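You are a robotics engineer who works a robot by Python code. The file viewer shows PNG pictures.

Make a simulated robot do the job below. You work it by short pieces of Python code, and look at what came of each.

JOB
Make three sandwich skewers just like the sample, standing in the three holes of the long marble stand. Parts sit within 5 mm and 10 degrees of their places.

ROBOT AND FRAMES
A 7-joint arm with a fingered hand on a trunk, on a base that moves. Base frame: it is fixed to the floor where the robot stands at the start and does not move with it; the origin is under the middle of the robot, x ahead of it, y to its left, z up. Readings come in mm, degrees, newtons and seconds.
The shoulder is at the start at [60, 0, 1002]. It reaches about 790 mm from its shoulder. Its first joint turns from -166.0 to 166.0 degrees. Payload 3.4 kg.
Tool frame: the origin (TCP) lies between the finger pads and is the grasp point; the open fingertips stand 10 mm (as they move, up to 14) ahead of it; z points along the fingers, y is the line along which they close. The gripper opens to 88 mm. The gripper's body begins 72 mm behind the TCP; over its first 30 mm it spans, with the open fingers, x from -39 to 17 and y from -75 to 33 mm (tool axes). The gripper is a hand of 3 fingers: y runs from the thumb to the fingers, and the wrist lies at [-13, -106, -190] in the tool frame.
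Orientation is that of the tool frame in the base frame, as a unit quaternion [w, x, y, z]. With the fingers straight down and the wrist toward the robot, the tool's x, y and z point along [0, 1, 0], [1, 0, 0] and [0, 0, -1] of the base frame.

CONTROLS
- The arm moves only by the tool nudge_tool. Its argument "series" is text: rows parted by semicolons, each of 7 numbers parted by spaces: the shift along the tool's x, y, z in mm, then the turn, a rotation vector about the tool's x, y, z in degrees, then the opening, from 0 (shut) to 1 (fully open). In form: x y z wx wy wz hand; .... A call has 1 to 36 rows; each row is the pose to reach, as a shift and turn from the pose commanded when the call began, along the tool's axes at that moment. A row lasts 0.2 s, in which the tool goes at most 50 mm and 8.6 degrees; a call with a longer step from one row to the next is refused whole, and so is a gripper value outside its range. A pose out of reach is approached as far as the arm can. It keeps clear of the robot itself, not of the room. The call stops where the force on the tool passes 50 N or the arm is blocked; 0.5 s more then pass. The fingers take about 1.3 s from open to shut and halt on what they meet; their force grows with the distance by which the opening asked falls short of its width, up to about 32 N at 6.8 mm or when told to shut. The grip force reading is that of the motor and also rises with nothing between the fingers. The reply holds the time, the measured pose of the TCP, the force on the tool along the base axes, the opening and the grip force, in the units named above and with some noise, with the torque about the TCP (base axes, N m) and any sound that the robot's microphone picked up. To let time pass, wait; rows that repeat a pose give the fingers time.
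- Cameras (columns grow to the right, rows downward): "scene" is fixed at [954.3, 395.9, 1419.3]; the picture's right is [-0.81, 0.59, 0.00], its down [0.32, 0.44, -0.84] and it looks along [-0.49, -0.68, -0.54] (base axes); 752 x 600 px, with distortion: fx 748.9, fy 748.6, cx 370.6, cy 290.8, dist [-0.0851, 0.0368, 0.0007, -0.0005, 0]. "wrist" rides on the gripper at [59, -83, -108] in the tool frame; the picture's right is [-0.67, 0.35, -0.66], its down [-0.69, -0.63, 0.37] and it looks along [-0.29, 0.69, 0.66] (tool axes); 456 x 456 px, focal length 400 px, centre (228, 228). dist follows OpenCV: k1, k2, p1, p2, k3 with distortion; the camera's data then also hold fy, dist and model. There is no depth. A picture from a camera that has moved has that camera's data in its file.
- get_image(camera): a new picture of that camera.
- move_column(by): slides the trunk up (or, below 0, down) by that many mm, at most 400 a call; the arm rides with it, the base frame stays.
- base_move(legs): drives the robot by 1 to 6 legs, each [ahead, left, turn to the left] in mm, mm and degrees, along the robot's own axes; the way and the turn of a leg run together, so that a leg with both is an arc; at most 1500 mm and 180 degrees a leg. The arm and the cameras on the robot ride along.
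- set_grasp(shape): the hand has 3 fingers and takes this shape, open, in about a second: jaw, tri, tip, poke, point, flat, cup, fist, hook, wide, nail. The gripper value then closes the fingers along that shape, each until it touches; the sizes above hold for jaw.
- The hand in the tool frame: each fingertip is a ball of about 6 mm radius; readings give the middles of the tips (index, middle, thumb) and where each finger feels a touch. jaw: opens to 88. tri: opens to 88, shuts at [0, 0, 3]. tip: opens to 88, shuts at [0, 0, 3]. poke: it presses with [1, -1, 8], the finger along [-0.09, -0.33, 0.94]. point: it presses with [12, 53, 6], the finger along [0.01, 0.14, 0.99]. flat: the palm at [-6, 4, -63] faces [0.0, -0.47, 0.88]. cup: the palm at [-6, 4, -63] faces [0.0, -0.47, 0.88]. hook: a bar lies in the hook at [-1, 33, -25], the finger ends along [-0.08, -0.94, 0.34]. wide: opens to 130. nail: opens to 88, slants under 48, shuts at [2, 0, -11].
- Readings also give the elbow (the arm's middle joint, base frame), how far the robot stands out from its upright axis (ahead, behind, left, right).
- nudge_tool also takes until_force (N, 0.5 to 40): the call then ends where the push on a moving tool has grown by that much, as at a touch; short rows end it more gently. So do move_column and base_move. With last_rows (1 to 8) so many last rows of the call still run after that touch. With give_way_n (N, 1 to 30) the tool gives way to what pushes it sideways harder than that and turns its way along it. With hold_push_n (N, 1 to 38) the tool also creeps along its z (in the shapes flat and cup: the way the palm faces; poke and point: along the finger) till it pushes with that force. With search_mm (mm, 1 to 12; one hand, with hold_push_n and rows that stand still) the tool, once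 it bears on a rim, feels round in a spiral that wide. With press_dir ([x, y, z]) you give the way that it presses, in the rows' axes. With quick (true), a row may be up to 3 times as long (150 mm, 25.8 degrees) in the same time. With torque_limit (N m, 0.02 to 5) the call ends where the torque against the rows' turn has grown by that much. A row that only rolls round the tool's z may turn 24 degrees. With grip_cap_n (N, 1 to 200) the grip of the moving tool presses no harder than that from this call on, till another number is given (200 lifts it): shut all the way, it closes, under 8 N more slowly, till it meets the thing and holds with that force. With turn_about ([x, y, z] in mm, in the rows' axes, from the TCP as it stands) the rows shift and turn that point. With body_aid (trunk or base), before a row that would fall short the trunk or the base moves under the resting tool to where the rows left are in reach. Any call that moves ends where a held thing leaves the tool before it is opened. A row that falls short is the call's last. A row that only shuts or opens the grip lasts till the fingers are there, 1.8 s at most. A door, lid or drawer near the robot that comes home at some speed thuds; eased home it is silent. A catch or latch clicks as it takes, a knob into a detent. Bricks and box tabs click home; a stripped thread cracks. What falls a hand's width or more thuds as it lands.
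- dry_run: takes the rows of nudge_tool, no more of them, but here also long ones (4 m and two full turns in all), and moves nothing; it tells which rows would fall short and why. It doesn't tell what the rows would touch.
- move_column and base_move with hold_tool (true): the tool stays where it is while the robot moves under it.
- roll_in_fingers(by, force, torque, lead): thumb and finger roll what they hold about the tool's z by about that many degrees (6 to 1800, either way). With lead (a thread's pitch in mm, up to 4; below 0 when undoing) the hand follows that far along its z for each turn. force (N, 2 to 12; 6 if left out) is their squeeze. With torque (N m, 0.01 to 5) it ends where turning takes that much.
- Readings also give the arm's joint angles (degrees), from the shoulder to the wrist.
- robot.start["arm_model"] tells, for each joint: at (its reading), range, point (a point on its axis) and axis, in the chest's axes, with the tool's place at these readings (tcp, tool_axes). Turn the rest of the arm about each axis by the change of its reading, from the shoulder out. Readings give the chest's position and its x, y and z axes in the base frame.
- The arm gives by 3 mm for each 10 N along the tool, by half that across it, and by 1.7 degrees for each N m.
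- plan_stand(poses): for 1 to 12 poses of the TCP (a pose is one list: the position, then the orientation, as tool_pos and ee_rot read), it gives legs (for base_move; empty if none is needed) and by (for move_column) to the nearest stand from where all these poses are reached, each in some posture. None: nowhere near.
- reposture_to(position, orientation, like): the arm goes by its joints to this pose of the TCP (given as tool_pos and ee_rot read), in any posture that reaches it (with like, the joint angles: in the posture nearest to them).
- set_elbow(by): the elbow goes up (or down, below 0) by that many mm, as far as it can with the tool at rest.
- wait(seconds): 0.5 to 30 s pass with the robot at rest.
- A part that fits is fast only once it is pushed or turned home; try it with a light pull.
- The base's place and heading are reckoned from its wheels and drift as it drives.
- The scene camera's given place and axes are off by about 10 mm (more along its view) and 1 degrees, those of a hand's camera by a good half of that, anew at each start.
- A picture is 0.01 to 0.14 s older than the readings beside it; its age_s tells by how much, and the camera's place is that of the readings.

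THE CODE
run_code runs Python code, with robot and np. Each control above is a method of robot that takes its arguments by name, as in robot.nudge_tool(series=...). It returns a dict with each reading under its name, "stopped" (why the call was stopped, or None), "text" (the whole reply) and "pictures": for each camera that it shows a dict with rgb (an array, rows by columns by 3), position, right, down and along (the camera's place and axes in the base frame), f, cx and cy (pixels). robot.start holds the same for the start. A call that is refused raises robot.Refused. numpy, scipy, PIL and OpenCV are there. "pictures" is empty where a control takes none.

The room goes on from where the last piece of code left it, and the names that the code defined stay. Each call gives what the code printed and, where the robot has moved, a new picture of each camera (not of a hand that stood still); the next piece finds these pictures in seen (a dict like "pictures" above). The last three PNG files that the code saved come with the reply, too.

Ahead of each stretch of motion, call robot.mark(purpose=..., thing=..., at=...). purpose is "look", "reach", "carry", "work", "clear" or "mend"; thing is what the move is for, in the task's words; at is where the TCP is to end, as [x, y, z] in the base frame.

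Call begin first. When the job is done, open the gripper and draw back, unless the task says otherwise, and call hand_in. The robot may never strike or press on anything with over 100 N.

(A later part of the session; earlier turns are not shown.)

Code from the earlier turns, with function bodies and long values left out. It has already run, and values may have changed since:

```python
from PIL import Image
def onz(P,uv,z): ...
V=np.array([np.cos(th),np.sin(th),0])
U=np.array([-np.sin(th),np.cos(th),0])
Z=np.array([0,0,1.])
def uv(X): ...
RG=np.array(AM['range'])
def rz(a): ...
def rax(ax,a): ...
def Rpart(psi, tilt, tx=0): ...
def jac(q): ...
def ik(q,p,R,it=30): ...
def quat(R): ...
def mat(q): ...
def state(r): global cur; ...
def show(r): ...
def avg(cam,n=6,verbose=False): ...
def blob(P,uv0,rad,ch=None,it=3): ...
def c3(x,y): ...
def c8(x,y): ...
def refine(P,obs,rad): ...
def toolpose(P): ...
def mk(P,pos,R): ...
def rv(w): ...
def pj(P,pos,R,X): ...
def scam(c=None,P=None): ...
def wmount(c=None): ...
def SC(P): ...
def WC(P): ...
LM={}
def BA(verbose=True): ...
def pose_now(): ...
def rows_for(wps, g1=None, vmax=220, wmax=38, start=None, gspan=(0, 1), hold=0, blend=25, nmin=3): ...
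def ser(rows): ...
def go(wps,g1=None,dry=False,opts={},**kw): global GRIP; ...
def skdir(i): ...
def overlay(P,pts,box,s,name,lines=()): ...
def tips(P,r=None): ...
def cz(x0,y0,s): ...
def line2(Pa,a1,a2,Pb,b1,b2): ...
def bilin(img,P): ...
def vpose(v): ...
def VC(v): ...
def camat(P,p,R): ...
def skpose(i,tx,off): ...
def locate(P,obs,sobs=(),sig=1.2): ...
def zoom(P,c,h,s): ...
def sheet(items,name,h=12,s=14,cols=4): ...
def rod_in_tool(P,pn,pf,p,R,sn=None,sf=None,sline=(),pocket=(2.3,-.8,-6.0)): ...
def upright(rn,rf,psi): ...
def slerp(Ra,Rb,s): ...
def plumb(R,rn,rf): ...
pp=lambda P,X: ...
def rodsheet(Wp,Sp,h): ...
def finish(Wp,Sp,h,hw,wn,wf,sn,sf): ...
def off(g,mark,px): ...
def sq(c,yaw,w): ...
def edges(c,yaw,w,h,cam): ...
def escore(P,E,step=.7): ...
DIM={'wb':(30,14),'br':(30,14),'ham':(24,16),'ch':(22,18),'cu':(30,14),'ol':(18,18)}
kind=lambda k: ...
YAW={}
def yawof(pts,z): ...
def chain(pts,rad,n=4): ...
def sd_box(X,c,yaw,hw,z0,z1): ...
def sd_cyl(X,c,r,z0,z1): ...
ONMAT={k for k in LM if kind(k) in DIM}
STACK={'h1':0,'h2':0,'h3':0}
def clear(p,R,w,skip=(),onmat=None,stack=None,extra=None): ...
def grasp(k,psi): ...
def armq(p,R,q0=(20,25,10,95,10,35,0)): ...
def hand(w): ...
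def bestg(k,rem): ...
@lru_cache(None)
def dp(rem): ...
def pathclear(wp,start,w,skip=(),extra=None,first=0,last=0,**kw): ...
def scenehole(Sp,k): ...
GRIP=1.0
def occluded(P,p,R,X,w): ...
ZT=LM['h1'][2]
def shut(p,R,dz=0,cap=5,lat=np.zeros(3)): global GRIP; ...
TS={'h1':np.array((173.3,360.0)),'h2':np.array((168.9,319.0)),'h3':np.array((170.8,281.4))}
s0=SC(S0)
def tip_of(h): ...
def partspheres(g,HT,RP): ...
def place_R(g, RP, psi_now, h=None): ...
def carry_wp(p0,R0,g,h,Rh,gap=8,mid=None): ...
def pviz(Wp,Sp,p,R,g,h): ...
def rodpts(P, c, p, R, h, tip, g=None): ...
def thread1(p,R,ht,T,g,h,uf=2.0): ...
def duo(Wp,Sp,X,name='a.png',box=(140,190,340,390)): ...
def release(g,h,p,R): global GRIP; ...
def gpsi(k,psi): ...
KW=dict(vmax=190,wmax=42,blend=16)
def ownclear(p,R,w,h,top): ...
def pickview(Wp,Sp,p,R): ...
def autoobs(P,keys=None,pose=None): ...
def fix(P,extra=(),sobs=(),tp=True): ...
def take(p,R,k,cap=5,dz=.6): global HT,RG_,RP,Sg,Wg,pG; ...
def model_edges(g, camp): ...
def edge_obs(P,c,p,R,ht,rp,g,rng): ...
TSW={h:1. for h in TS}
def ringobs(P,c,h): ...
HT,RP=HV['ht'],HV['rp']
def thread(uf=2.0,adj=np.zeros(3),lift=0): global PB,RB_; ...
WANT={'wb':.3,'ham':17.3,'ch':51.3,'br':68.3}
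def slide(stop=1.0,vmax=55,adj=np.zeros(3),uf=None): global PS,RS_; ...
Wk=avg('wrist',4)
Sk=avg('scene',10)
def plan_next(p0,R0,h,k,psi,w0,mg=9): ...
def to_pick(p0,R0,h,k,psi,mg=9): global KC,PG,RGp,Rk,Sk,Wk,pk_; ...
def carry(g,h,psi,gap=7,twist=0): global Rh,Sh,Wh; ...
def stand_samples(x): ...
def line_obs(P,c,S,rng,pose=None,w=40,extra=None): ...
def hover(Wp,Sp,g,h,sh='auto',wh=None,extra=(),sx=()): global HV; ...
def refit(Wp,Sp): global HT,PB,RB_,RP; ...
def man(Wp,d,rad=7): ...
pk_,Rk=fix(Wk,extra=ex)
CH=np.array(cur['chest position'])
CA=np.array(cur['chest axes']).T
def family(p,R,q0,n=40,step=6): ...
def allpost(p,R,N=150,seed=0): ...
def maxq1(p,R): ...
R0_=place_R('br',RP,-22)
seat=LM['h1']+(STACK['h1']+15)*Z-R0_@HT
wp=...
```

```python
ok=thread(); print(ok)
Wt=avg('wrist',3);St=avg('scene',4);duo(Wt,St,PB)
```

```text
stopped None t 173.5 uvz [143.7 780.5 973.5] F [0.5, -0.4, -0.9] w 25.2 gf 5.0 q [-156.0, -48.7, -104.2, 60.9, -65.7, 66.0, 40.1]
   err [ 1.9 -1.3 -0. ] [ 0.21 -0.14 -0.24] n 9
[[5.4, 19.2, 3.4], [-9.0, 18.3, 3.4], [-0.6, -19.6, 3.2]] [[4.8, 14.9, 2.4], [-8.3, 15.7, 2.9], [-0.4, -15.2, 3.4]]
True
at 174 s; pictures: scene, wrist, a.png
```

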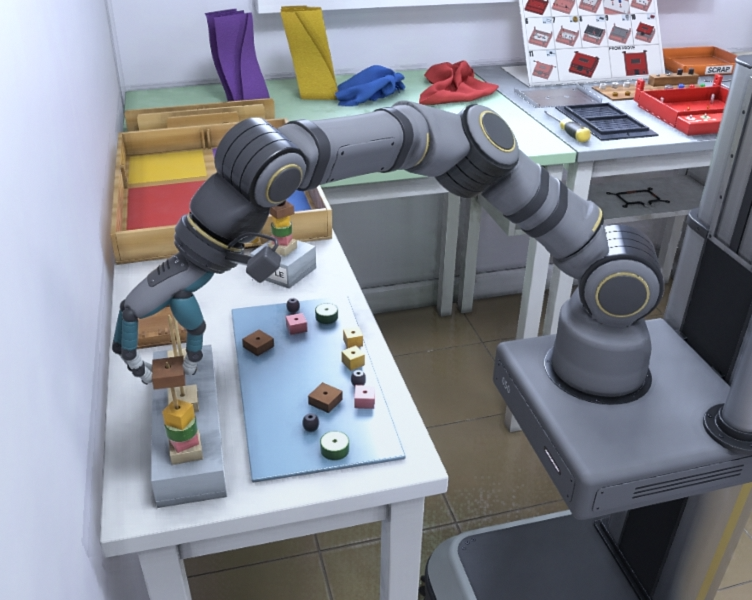

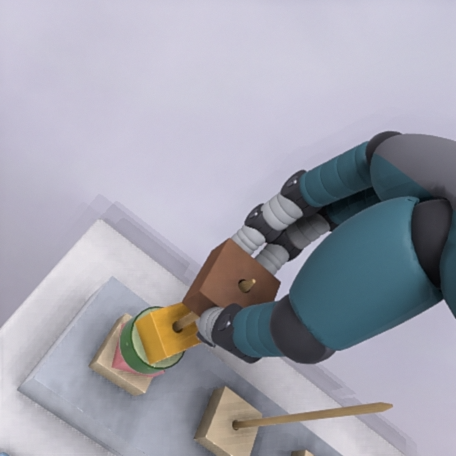

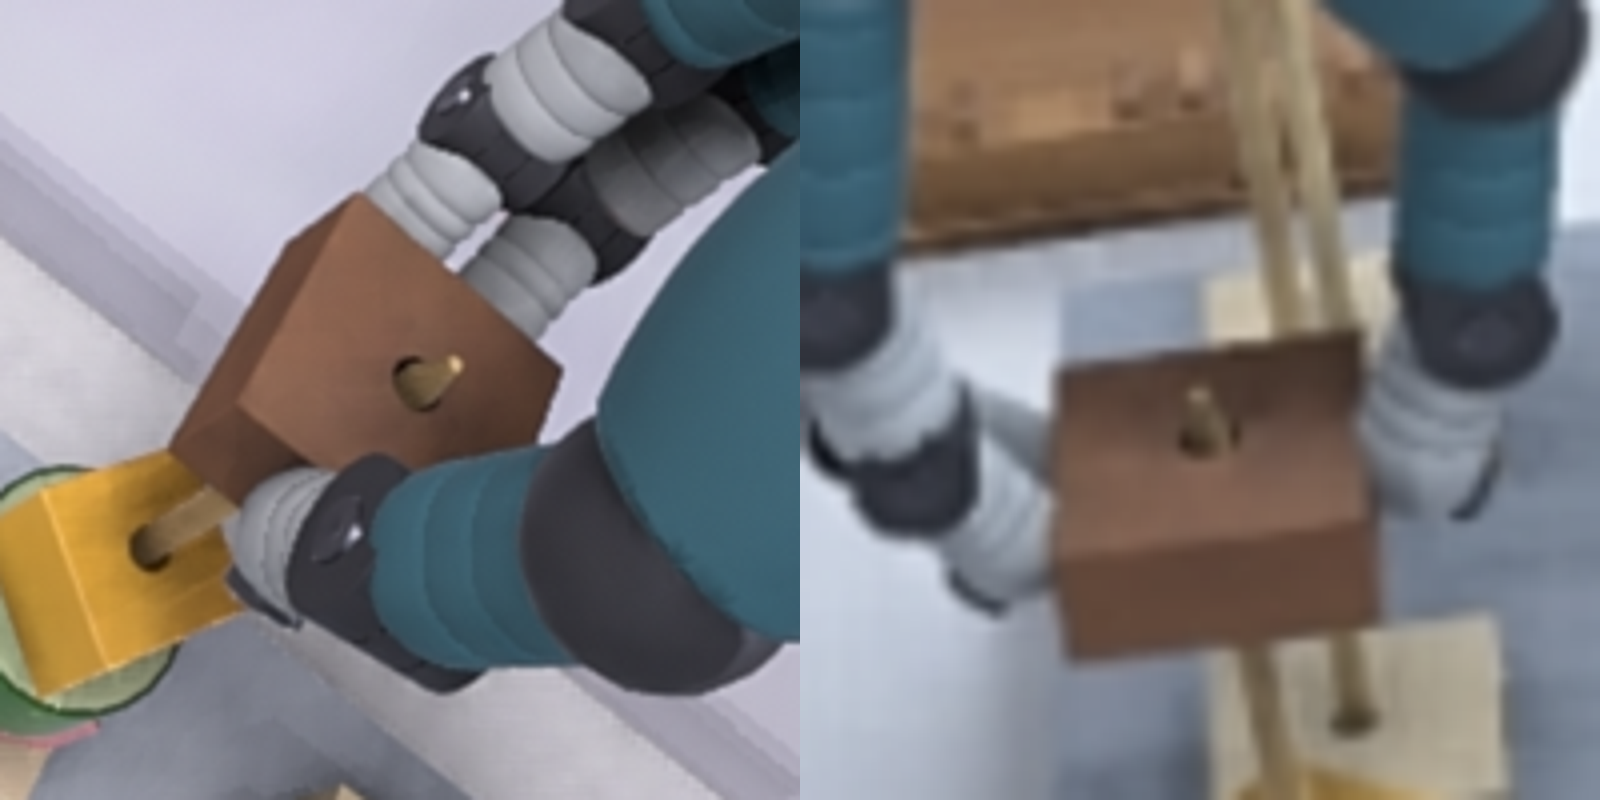

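```python
def slide(stop=1.0,vmax=55,adj=np.zeros(3),uf=None):
    global PS,RS_
    ht,rp,g,h=[HV[k] for k in('ht','rp','g','h')]; hh=DIM[g][1]; R=RB_
    if g in WANT:
        yw=R@rp@V; e=(WANT[g]-np.degrees(np.arctan2(yw@U,yw@V))+45)%90-45; R=rz(e)@R
    bt=ht-rp@Z*hh; seat=LM[h]+STACK[h]*Z-R@bt+adj
    low=min((seat+R@np.array(t))[2]-7.2 for t in cur['fingertips'])-(LM[h][2]+STACK[h])
    if g in('wb','ham','ch','ol'): seat=seat+Z*max(0,-low)
    seat=seat+stop*Z
    c=min(clear(seat+dz*Z,R,DIM[g][0]+9,skip=(h,'stand')) for dz in(0,15,30,45)); H=hand(DIM[g][0]); own=(sd_cyl(seat+H[:,:3]@R.T,LM[h],2.5,ZT,ZT+120)-H[:,3]).min(); print('clear',c,'own',round(own,1),'low',round(low,1))
    assert c[0]>4 and own>3
    Rm=slerp(RB_,R,.8); m=seat+R@bt-Rm@bt; m[2]=max(PB[2]-45,seat[2]+(PB[2]-seat[2])*.35)
    wp=[(m,Rm),(seat,R)]; kw=dict(start=(PB,RB_),vmax=vmax,wmax=22,blend=5)
    t=robot.dry_run(series=ser(rows_for(wp,**kw)))['text']; assert 'every row is in reach' in t,t
    r=go(wp,opts=dict(until_force=uf) if uf else {},**kw); print(r['fingertips'],r.get('touch')); PS,RS_=seat,R
slide(stop=.7)
Wt=avg('wrist',3);St=avg('scene',4);duo(Wt,St,PS)
```

```text
clear (np.float64(43.6), 'h2') own 12.8 low 1.8
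stopped None t 175.7 uvz [144.5 777.5 939.2] F [-0.3, 0.8, -0.5] w 24.2 gf 4.9 q [-161.8, -46.0, -113.8, 65.8, -72.2, 69.1, 67.4]
   err [1.1 0.4 0.8] [ 0.14 -0.04 -0.24] n 8
[[5.4, 19.2, 3.4], [-9.5, 19.1, 4.4], [-0.2, -19.5, 2.1]] [[5.1, 14.8, 3.0], [-8.0, 14.7, 3.6], [-1.1, -15.0, 2.8]]
at 176 s; pictures: scene, wrist, a.png
```

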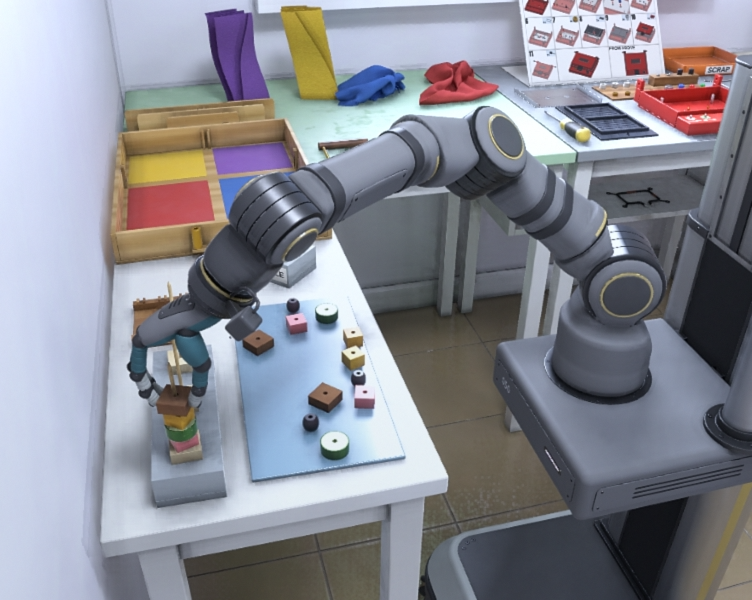

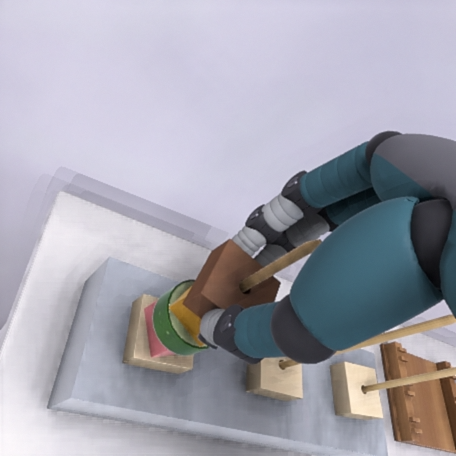

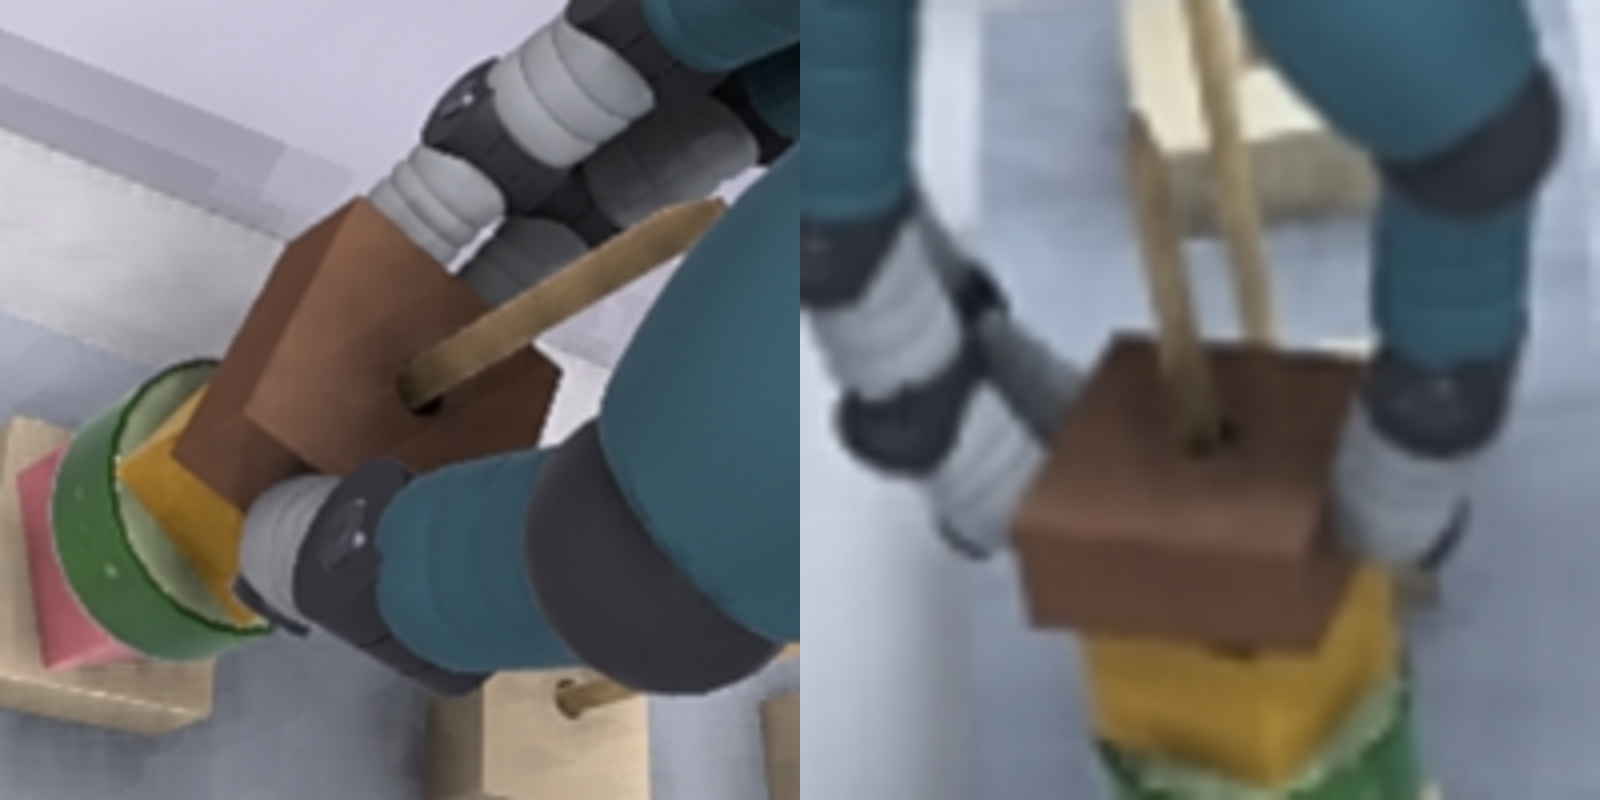

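```python
for psi in(0,10,15,25):
    R=Rpart(psi,0); print(psi,maxq1(tip_of('h1')+20*Z,R),clear(*grasp('ol3',psi),27,skip=('ol3',)))
c=WC(Wk); q=pp(c,LM['ol1']); overlay(c,[LM['ol1']],(int(q[0])-55,int(q[1])-45,int(q[0])+35,min(456,int(q[1])+45)),9,'a.png')
```

```text
0 (np.float64(-162.7), array([ 17.,  57.,  90.,  50., -86.,  81.,  36.])) (np.float64(9.9), 'cu3')
10 (np.float64(-160.2), array([ 20.,  56.,  89.,  51., -78.,  76.,  25.])) (np.float64(13.5), 'cu3')
15 (np.float64(-159.6), array([ 20.,  57.,  91.,  50., -76.,  76.,  19.])) (np.float64(15.1), 'ham3')
25 (np.float64(-159.5), array([ 20.,  58.,  91.,  47., -71.,  75.,   7.])) (np.float64(10.2), 'ham3')
at 176 s; pictures: a.png
```

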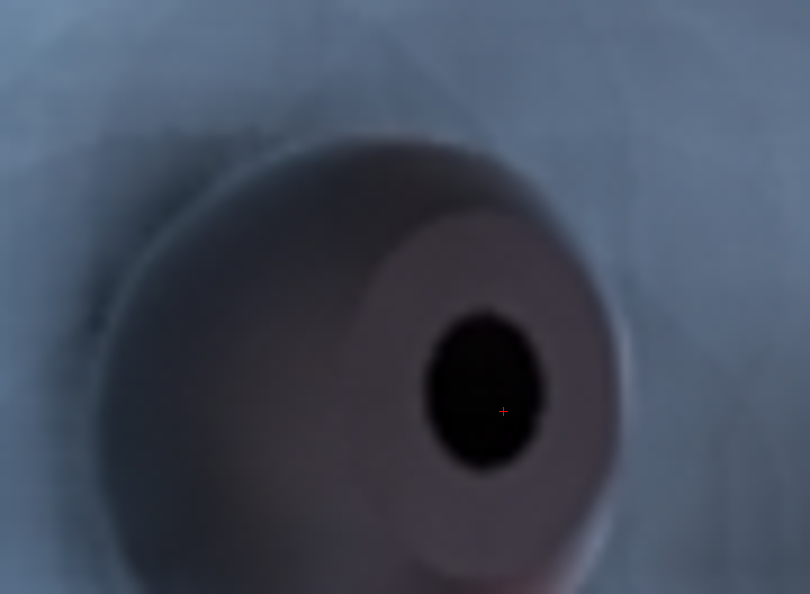

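```python
OL=dict(a=9.,r=6.,h=18.)
def ol_edges(camp,a=None,r=None,h=None):
    a=a or OL['a']; r=r or OL['r']; h=h or OL['h']; c=h/2/np.sqrt(1-(r/a)**2); S=np.array([a,a,c]); cen=-Z*h/2
    e=(camp-cen)/S; L=np.linalg.norm(e); e=e/L; b1=np.cross(Z,e); b1/=np.linalg.norm(b1); b2=np.cross(e,b1); out=[]
    for t in np.linspace(0,6.283,28,endpoint=False):
        X=(e/L+np.sqrt(1-1/L**2)*(b1*np.cos(t)+b2*np.sin(t)))*S; d=(-b1*np.sin(t)+b2*np.cos(t))*S
        if abs(X[2])<h/2-.3: out.append((X+cen,d/np.linalg.norm(d)))
    for t in np.linspace(0,6.283,20,endpoint=False):
        n=U*np.cos(t)+V*np.sin(t); d=np.cross(Z,n)
        for sg in(1,-1):
            X=n*r+sg*Z*h/2; N=X/S**2; vis=N@(camp-cen-X)>0
            if (sg>0 and not vis) or (sg<0 and vis): out.append((X+cen,d))
    return out
_me=model_edges
def model_edges(g,camp): return ol_edges(camp) if g=='ol' else _me(g,camp)
ims=[]
for P,pose,k in[(Wk,(pk_,Rk),'ol1'),(Wg,(pG,RG_),'ol1')]:
    c=camat(P,*pose); q=pp(c,LM[k]); wh=blob(P,q,10,it=6); top=onz(c,wh,LM[k][2]); print(uv(top-LM[k]))
    pts=[top+e[0] for e in ol_edges(c['position']-top)]+[top+6*(U*np.cos(t)+V*np.sin(t)) for t in np.arange(0,6.28,.5)]
    x0,y0=int(q[0])-60,min(int(q[1])-40,456-85); ims.append(overlay(c,pts,(x0,y0,x0+90,y0+85),8,None))
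Image.fromarray(np.hstack(ims)).save('a.png')
```

```text
[0.1  0.69 0.  ]
[0.37 1.26 0.  ]
at 176 s; pictures: a.png
```

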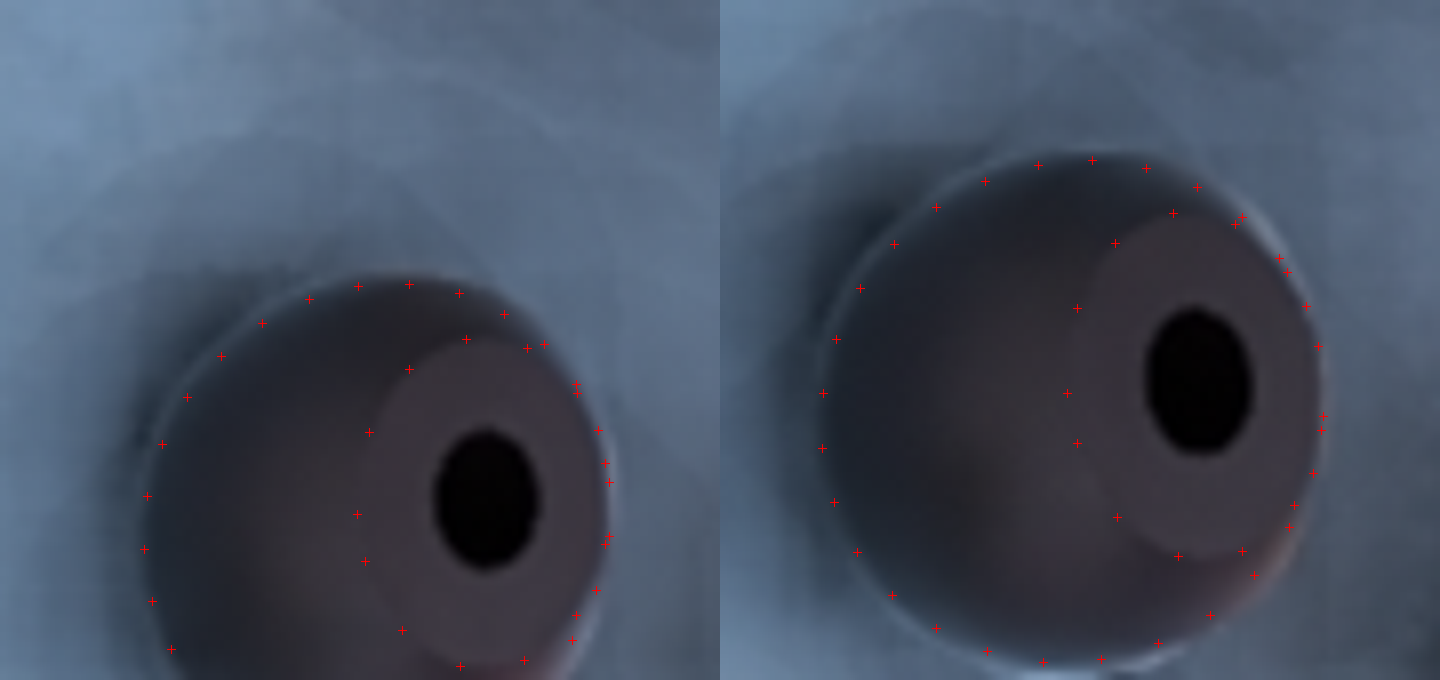

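```python
OL.update(a=9.15,r=5.9)
release('br','h1',PS,RS_)
to_pick(PS,RS_,'h1','ol3',10,mg=10)
```

```text
stopped None t 176.9 uvz [144.  778.4 937.2] F [0.8, 0.7, 0.6] w 37.3 gf 0.0 q [-161.9, -46.1, -113.8, 65.8, -72.2, 69.0, 67.5]
[[5.6, 25.8, 4.1], [-9.1, 25.5, 3.3], [0.2, -27.1, 3.7]] None
plan ((np.float64(7.372530641075025), 'h1'), (70, 14, 35, 0, 0.2), 15) grasp clearance 13.3
stopped None t 180.9 uvz [-140.4  623.4  859.6] F [0.1, -0.1, 0.9] w 27.6 gf 0.1 q [-80.1, -59.0, -82.1, 113.1, -62.5, 47.6, 6.5]
   err [5.4 0.5 1.1] [ 0.04 -0.09 -0.29] n 16
elbow [-221.  217. 1062.] chest [143.1, -57.2, 922.2]
fix ['br3', 'ham3', 'cu3'] [0.61 0.37 0.77] maxres 0.8
off [ 5.4   0.8  22.16]
at 181 s; pictures: scene, wrist, a.png
```

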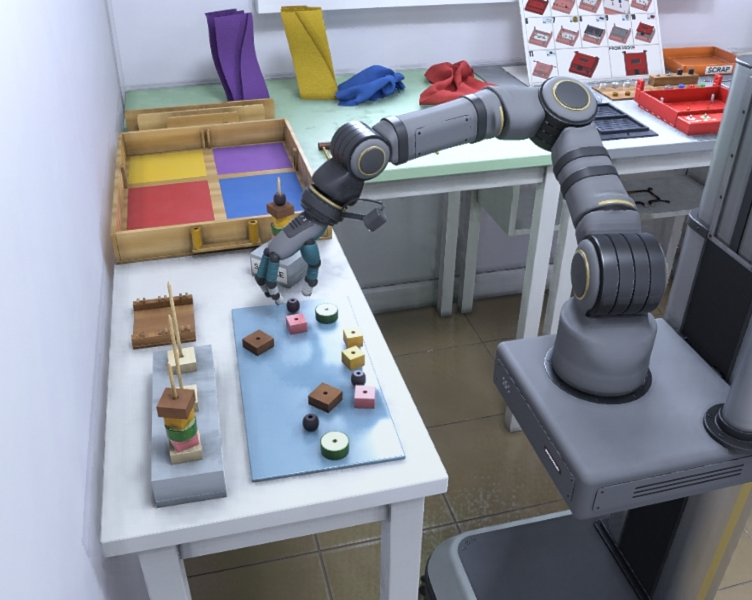

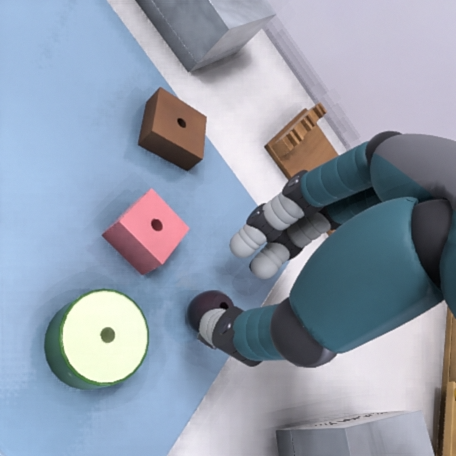

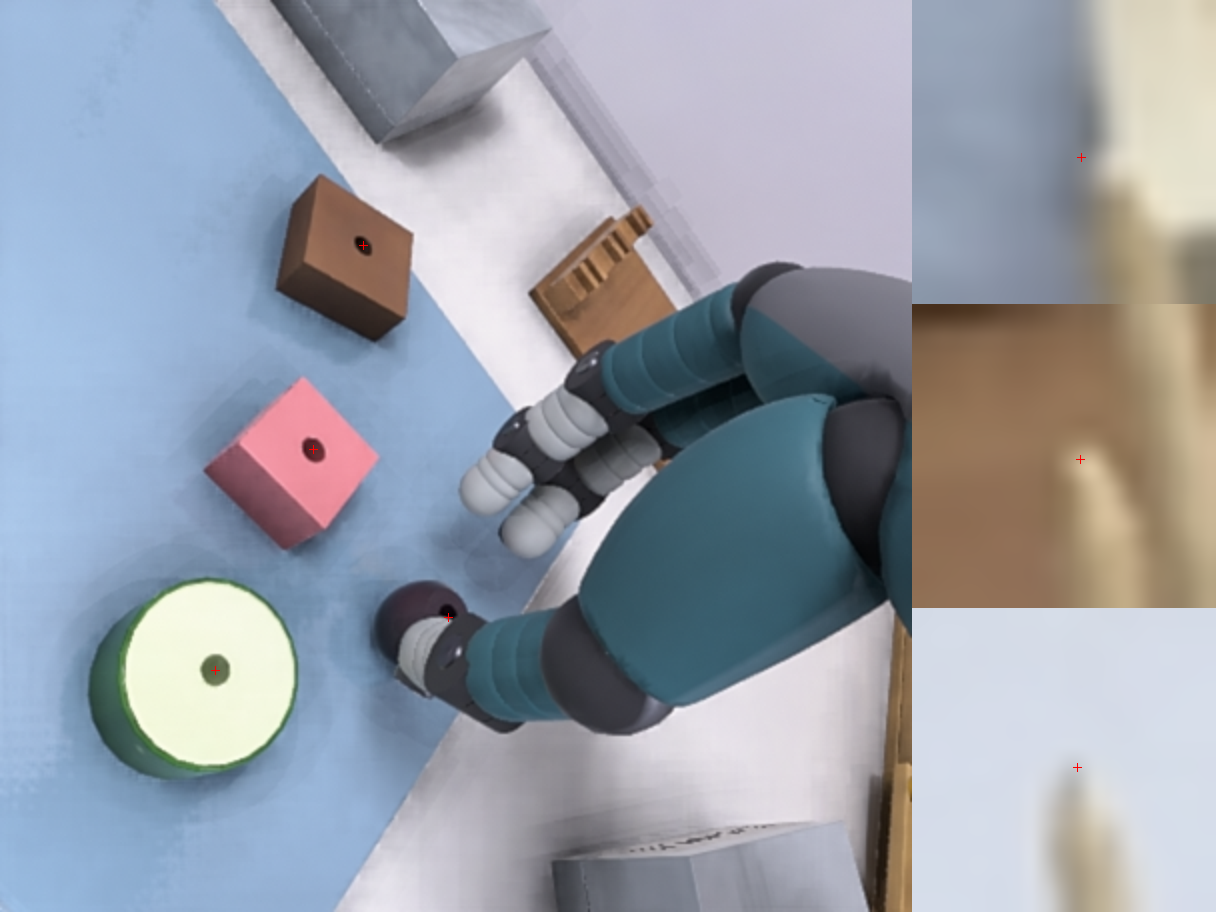

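```python
import re
def commanded(n=6):
    p,R=pose_now(); T=np.array(cur['fingertips']); o=[]
    for i in range(n):
        d=np.array([1,1,1.])*(i/n-.5)+0; s=R.T@d
        t=robot.dry_run(series=ser([[*s,0,0,0,GRIP]]))['text']; A=np.array(eval(t.split('(base frame):')[1].strip().split('\n')[0]))
        o.append((A-T@R.T).mean(0)-d)
    return np.mean(o,0),np.std(o,0)
pc,sd=commanded(); print(uv(pc-PG),sd,'reading',uv(np.array(cur['tool_pos'])-PG))
W2=avg('wrist',4); p2,R2=fix(W2); print(uv(p2-PG),uv(toolpose(W2)[0]-PG),uv(toolpose(Wk)[0]-PG))
c=camat(W2,p2,R2); q=pp(c,LM['ol3']); top=LM['ol3']
pts=[top+e[0] for e in ol_edges(c['position']-top)]+[top]
overlay(c,pts,(int(q[0])-50,int(q[1])-35,int(q[0])+30,int(q[1])+45),10,'a.png')
```

```text
[ 3.1  -1.02 19.94] [0.22 0.11 0.28] reading [ 4.23  0.32 20.66]
fix ['br3', 'ham3', 'cu3'] [0.61 0.38 0.76] maxres 0.8
[ 5.4   0.8  22.15] [ 5.35  0.53 22.11] [ 5.35  0.53 22.11]
at 181 s; pictures: scene, wrist, a.png
```

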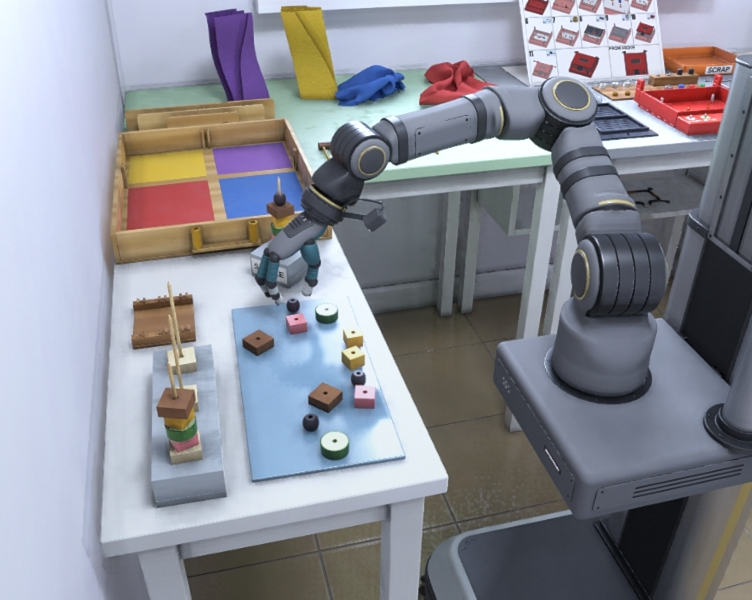

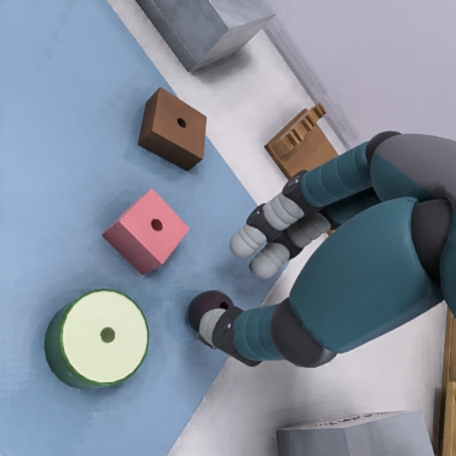

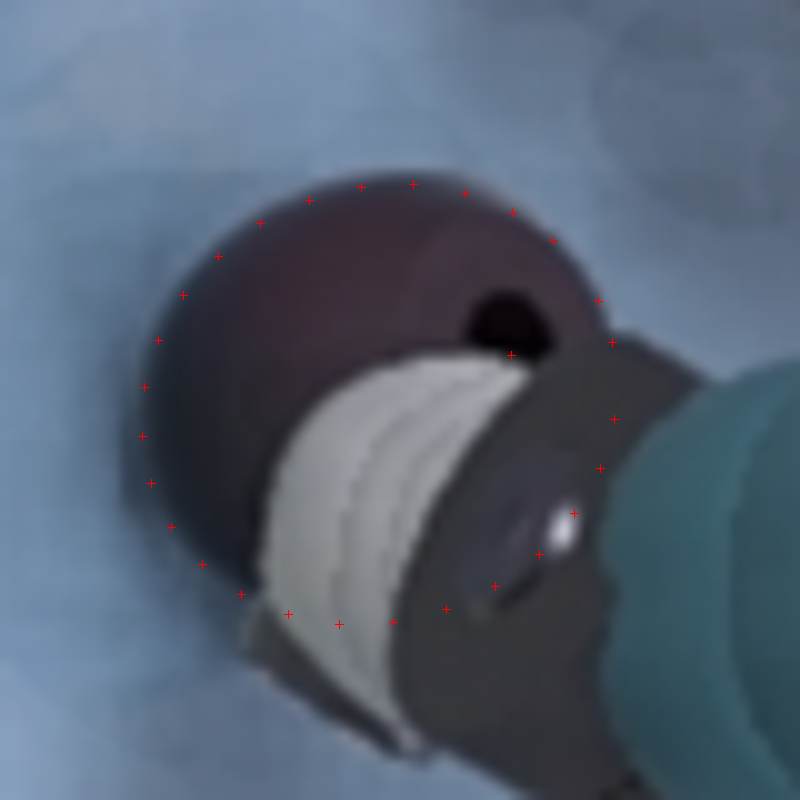

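```python
wh=np.array([int(q[0])-50,int(q[1])-35])+(np.array([509,335])+.5)/10-.5
new=onz(c,wh,LM['ol3'][2]); print(uv(new-LM['ol3'])); LM['ol3']=new; PG,RGp=grasp('ol3',10)
st=(p2+pc)/2; mid=PG.copy(); mid[2]=st[2]-7
r=go([(mid,RGp),(PG,RGp)],start=(st,R2),vmax=40,blend=3,hold=1); print(r['fingertips'],r.get('touch'))
W2=avg('wrist',4); S2=avg('scene',4); p2,R2=fix(W2); pc,sd=commanded(); print('actual',uv(p2-PG),'cmd',uv(pc-PG), 'olive centre in tool',R2.T@(LM['ol3']-9*Z-p2))
c=camat(W2,p2,R2); top=LM['ol3']; pts=[top+e[0] for e in ol_edges(c['position']-top)]+[top]
a_=overlay(c,pts,(180,220,310,350),6,None); q=pp(s0,top); b_=overlay(SC(S2),[top],(int(q[0])-30,int(q[1])-30,int(q[0])+30,int(q[1])+30),13,None); Image.fromarray(np.hstack([a_,b_])).save('a.png')
```

```text
[0.58 0.6  0.  ]
stopped None t 182.1 uvz [-146.7  622.9  839. ] F [0.3, 0.3, 0.7] w 27.6 gf 0.0 q [-80.5, -60.2, -85.5, 113.8, -63.9, 45.4, 5.4]
   err [-1.7 -1.9 -1.1] [0.33 0.11 0.21] n 6
[[5.5, 20.3, 4.1], [-8.9, 20.5, 2.7], [-0.1, -21.6, 2.1]] None
fix ['br3', 'ham3', 'cu3'] [1.23 0.86 0.59] maxres 1.3
actual [-0.94 -0.48  0.08] cmd [-1.21 -0.97 -1.03] olive centre in tool [-0.68  0.65  3.04]
at 182 s; pictures: scene, wrist, a.png
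```

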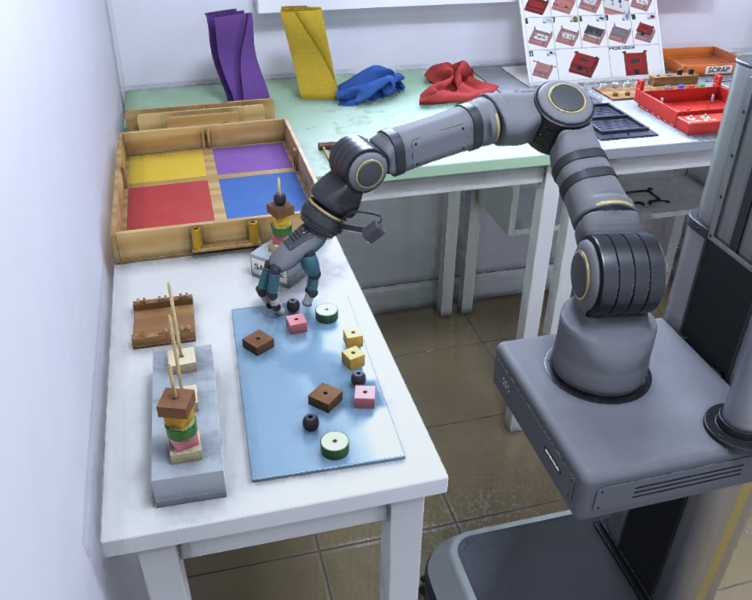

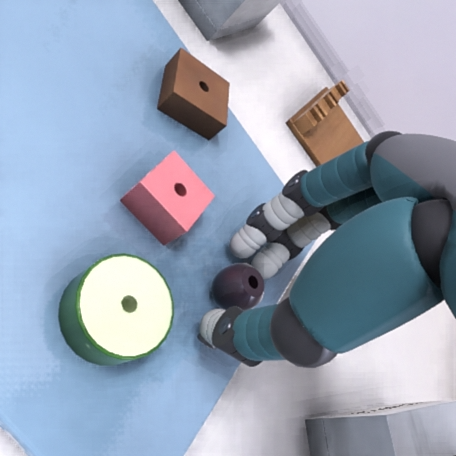

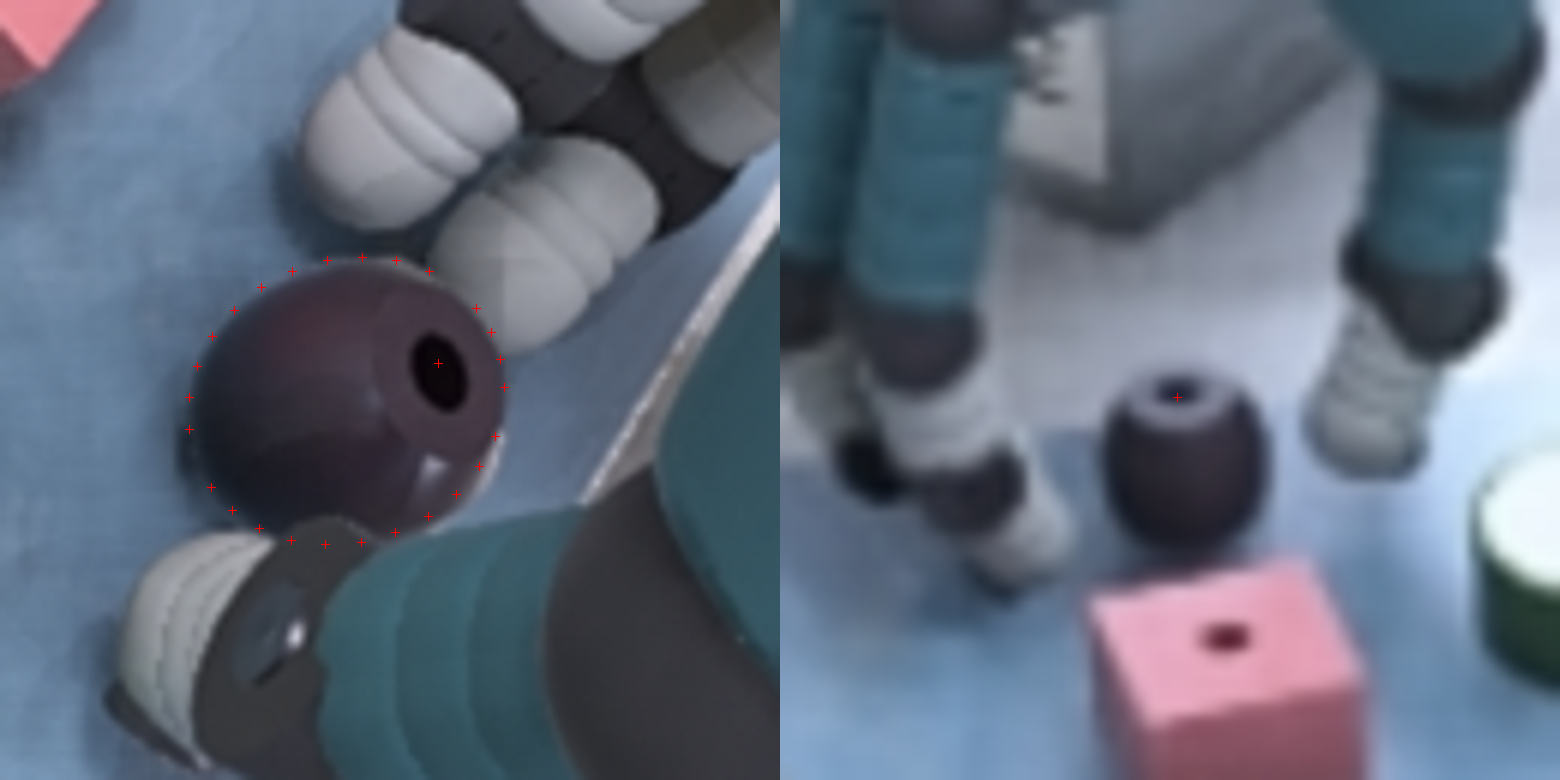

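```python
def shut_on(k,cap=5,d=np.zeros(3)):
    global HT,RP,Wg,Sg,pG,RG_,GRIP
    g=kind(k); s=RGp.T@d; cl=[*s,0,0,0,0]
    r=state(robot.nudge_tool(series=ser([cl,cl,cl]),grip_cap_n=cap)); GRIP=0; show(r); print(r['fingertips'],r.get('touch'))
    ONMAT.discard(k); Wg=avg('wrist',3); Sg=avg('scene',4)
    wh=blob(Wg,pp(camat(Wg,PG,RGp),LM[k]),12 if g!='ol' else 9,it=6)
    pG,RG_=fix(Wg,extra=[(LM[k],wh,2.5)]); top=onz(camat(Wg,pG,RG_),wh,LM[k][2])
    HT=RG_.T@(top-pG); RP=RG_.T@rz(YAW.get(k,0)); print('off',uv(pG-PG),'part moved',uv(top-LM[k]),'HT',HT)
    c=camat(Wg,pG,RG_); pts=[top+e[0] for e in ol_edges(c['position']-top)]+[top]
    a_=overlay(c,pts,(180,220,310,350),6,None); q=pp(s0,top); b_=overlay(SC(Sg),[top],(int(q[0])-30,int(q[1])-30,int(q[0])+30,int(q[1])+30),13,None); Image.fromarray(np.hstack([a_,b_])).save('a.png')
shut_on('ol3')
```

```text
stopped None t 183.6 uvz [-146.6  622.8  839.1] F [0.4, -1.3, -1.1] w 11.8 gf 3.8 q [-80.5, -60.2, -85.5, 113.8, -63.9, 45.4, 5.4]
[[5.7, 9.1, 4.0], [-9.9, 11.1, 3.8], [-0.1, -14.3, 2.0]] [[2.8, 6.5, 1.8], [-7.6, 6.3, 3.5], [-1.1, -9.4, 2.1]]
fix ['br3', 'ham3', 'cu3'] [1.22 0.97 0.56] maxres 2.0
off [-0.88 -0.4   0.15] part moved [-2.01 -0.54  0.  ] HT [-2.56 -0.37 -5.89]
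at 184 s; pictures: scene, wrist, a.png
```

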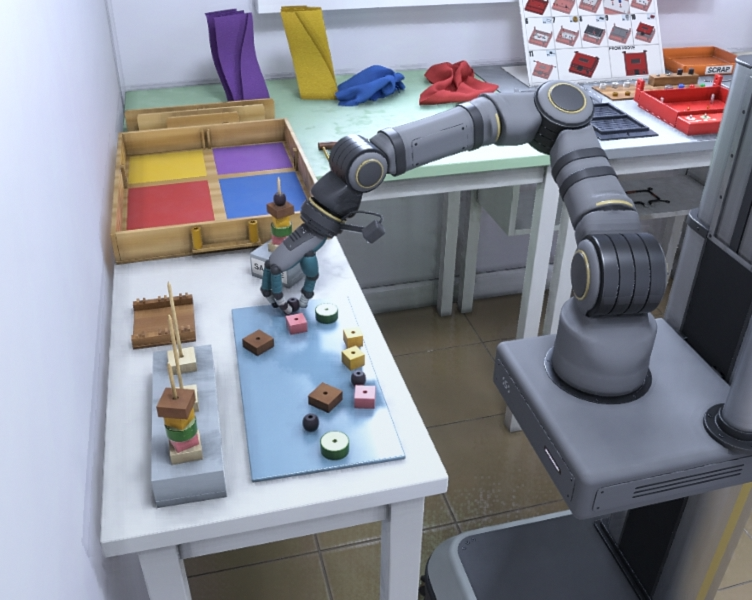

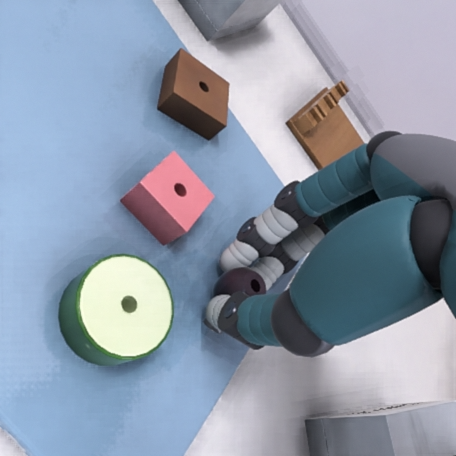

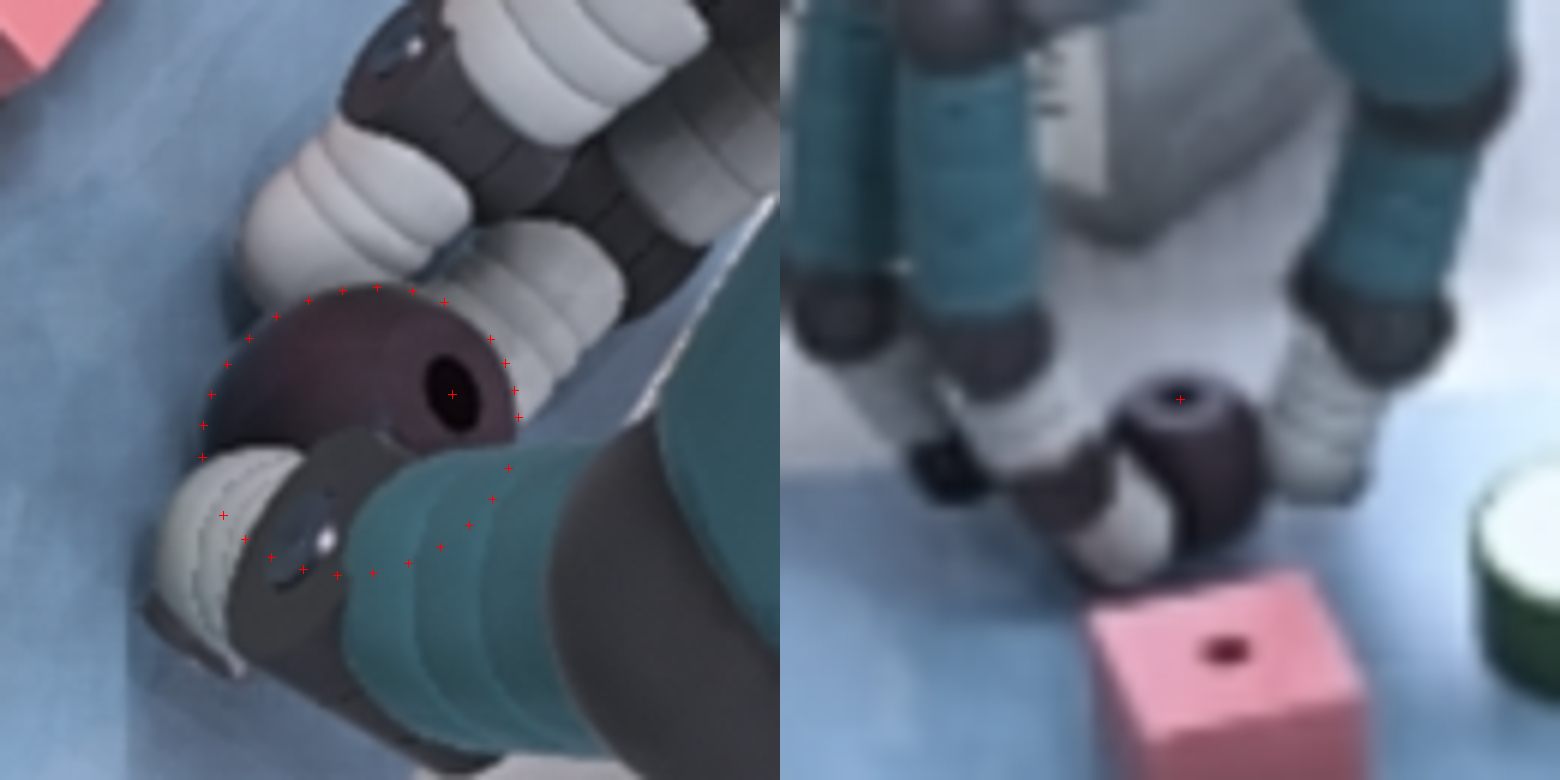

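```python
TS['h1']=np.array([168.2,361.9]); print(uv(tip_of('h1')-LM['h1'])); TSW['h1']=1.3
S_tip=Sk; 
carry('ol','h1',10)
```

```text
[  1.68   1.5  119.3 ]
[(16.9, 'cu3'), (21.6, 'ham3'), (35.0, 'ham3'), (56.6, 'ham3'), (81.8, 'h3'), (60.4, 'h3'), (50.3, 'h3'), (43.1, 'h3'), (36.1, 'h2'), (24.1, 'h2'), (24.0, 'h1'), (13.8, 'h1'), (6.7, 'h1'), (5.3, 'h1')]
stopped None t 187.2 uvz [143.6 779.5 996.1] F [-0.4, 0.1, 0.3] w 11.7 gf 5.4 q [-161.0, -48.6, -105.5, 52.1, -62.8, 70.2, 23.8]
   err [-0.6  0.  -2.4] [-0.37 -0.16 -0.02] n 15
[[4.6, 7.6, 3.4], [-8.8, 11.1, 2.8], [-0.5, -15.3, 2.6]] [[3.1, 4.5, 3.2], [-7.7, 7.1, 3.0], [-1.0, -10.0, 2.3]] chest [145.0, -56.3, 921.4]
rods {'h1': (3, False), 'h2': (15, True), 'h3': (0, False)} lm 0 stand 10 edges 13 17 scene hole True n>2sig 0 dpose [-1.46  0.66  0.73] dHT [-0.67 -0.79 -0.11] dR [-1.11 -0.7  -0.  ]
bottom hole - tip [-3.57  1.03  4.95] sd [0.3  0.37 0.41] lean [1.88 1.5 ] dtip [0.2  0.   0.03] tilt [ 0.85 -1.46] yaw 0.1
at 187 s; pictures: scene, wrist, a.png
```

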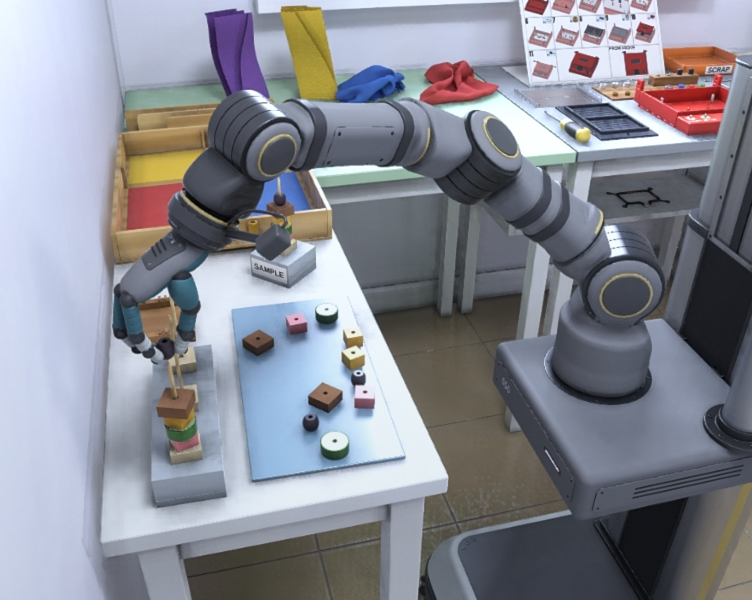

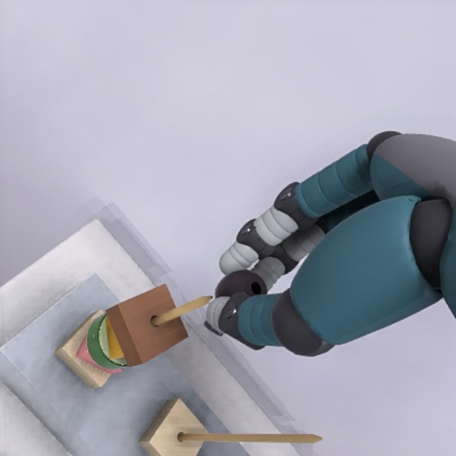

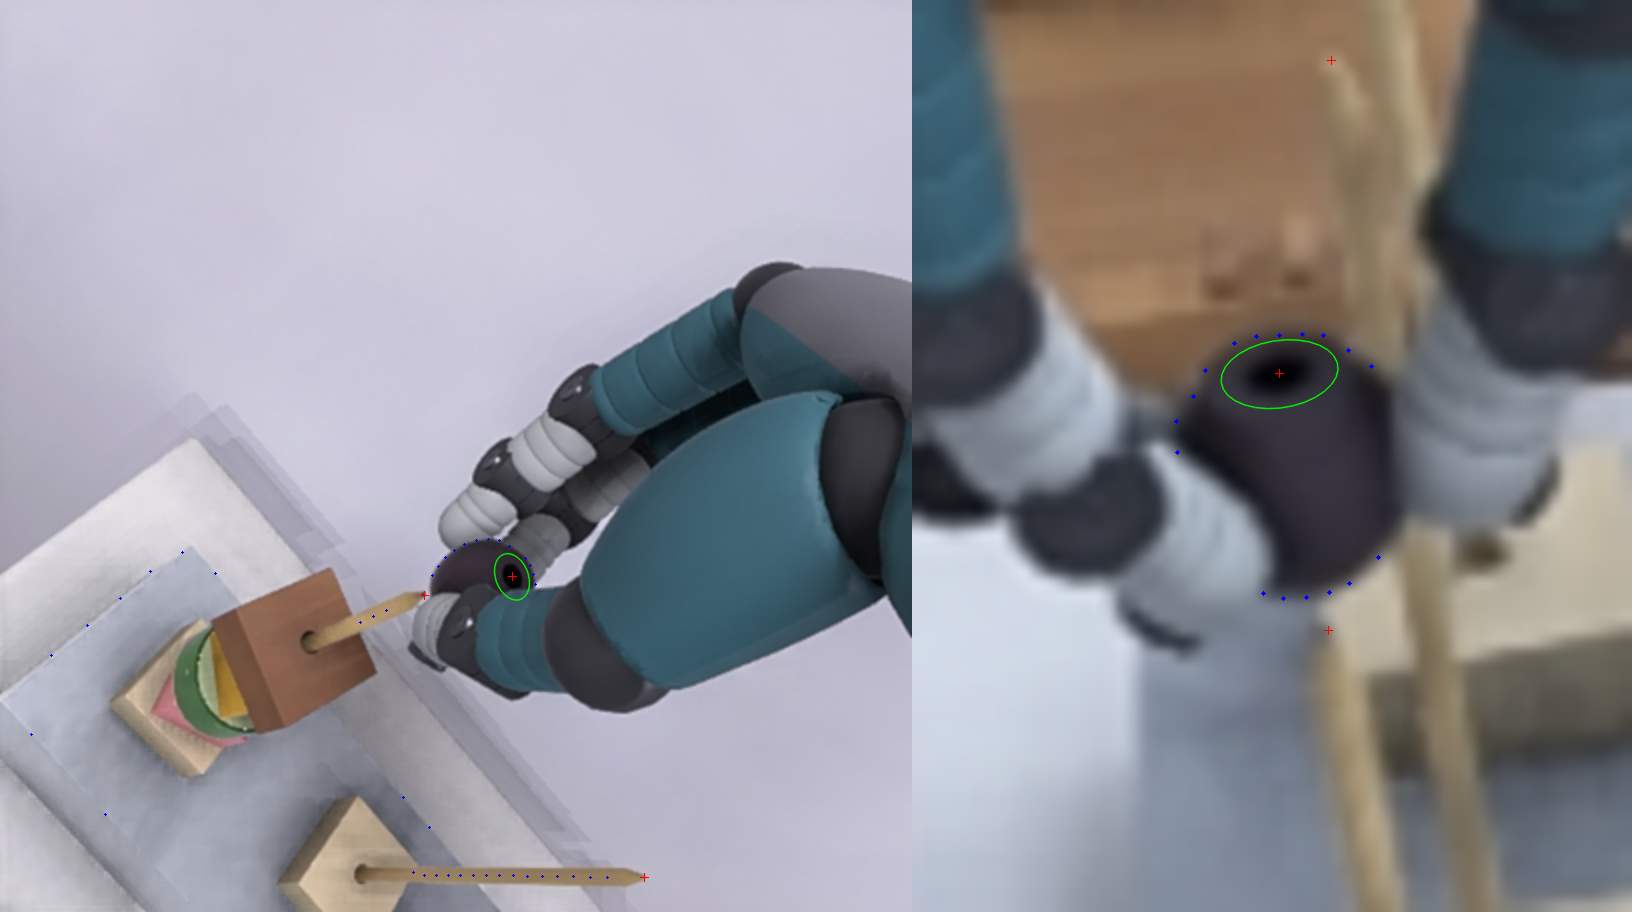

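```python
def lag(Wp):
    pc,sd=commanded(); rd=(toolpose(Wp)[0]+np.array(cur['tool_pos']))/2
    print('readings - cmd',uv(toolpose(Wp)[0]-pc),uv(np.array(cur['tool_pos'])-pc),'vision - cmd',uv(HV['p']-pc)); return rd-pc,HV['p']-pc
lag(Wh)
```

```text
readings - cmd [-0.83  0.18 -0.91] [-1.45  1.3  -1.91] vision - cmd [-2.6   1.41 -0.68]
at 187 s; pictures: scene, wrist
```

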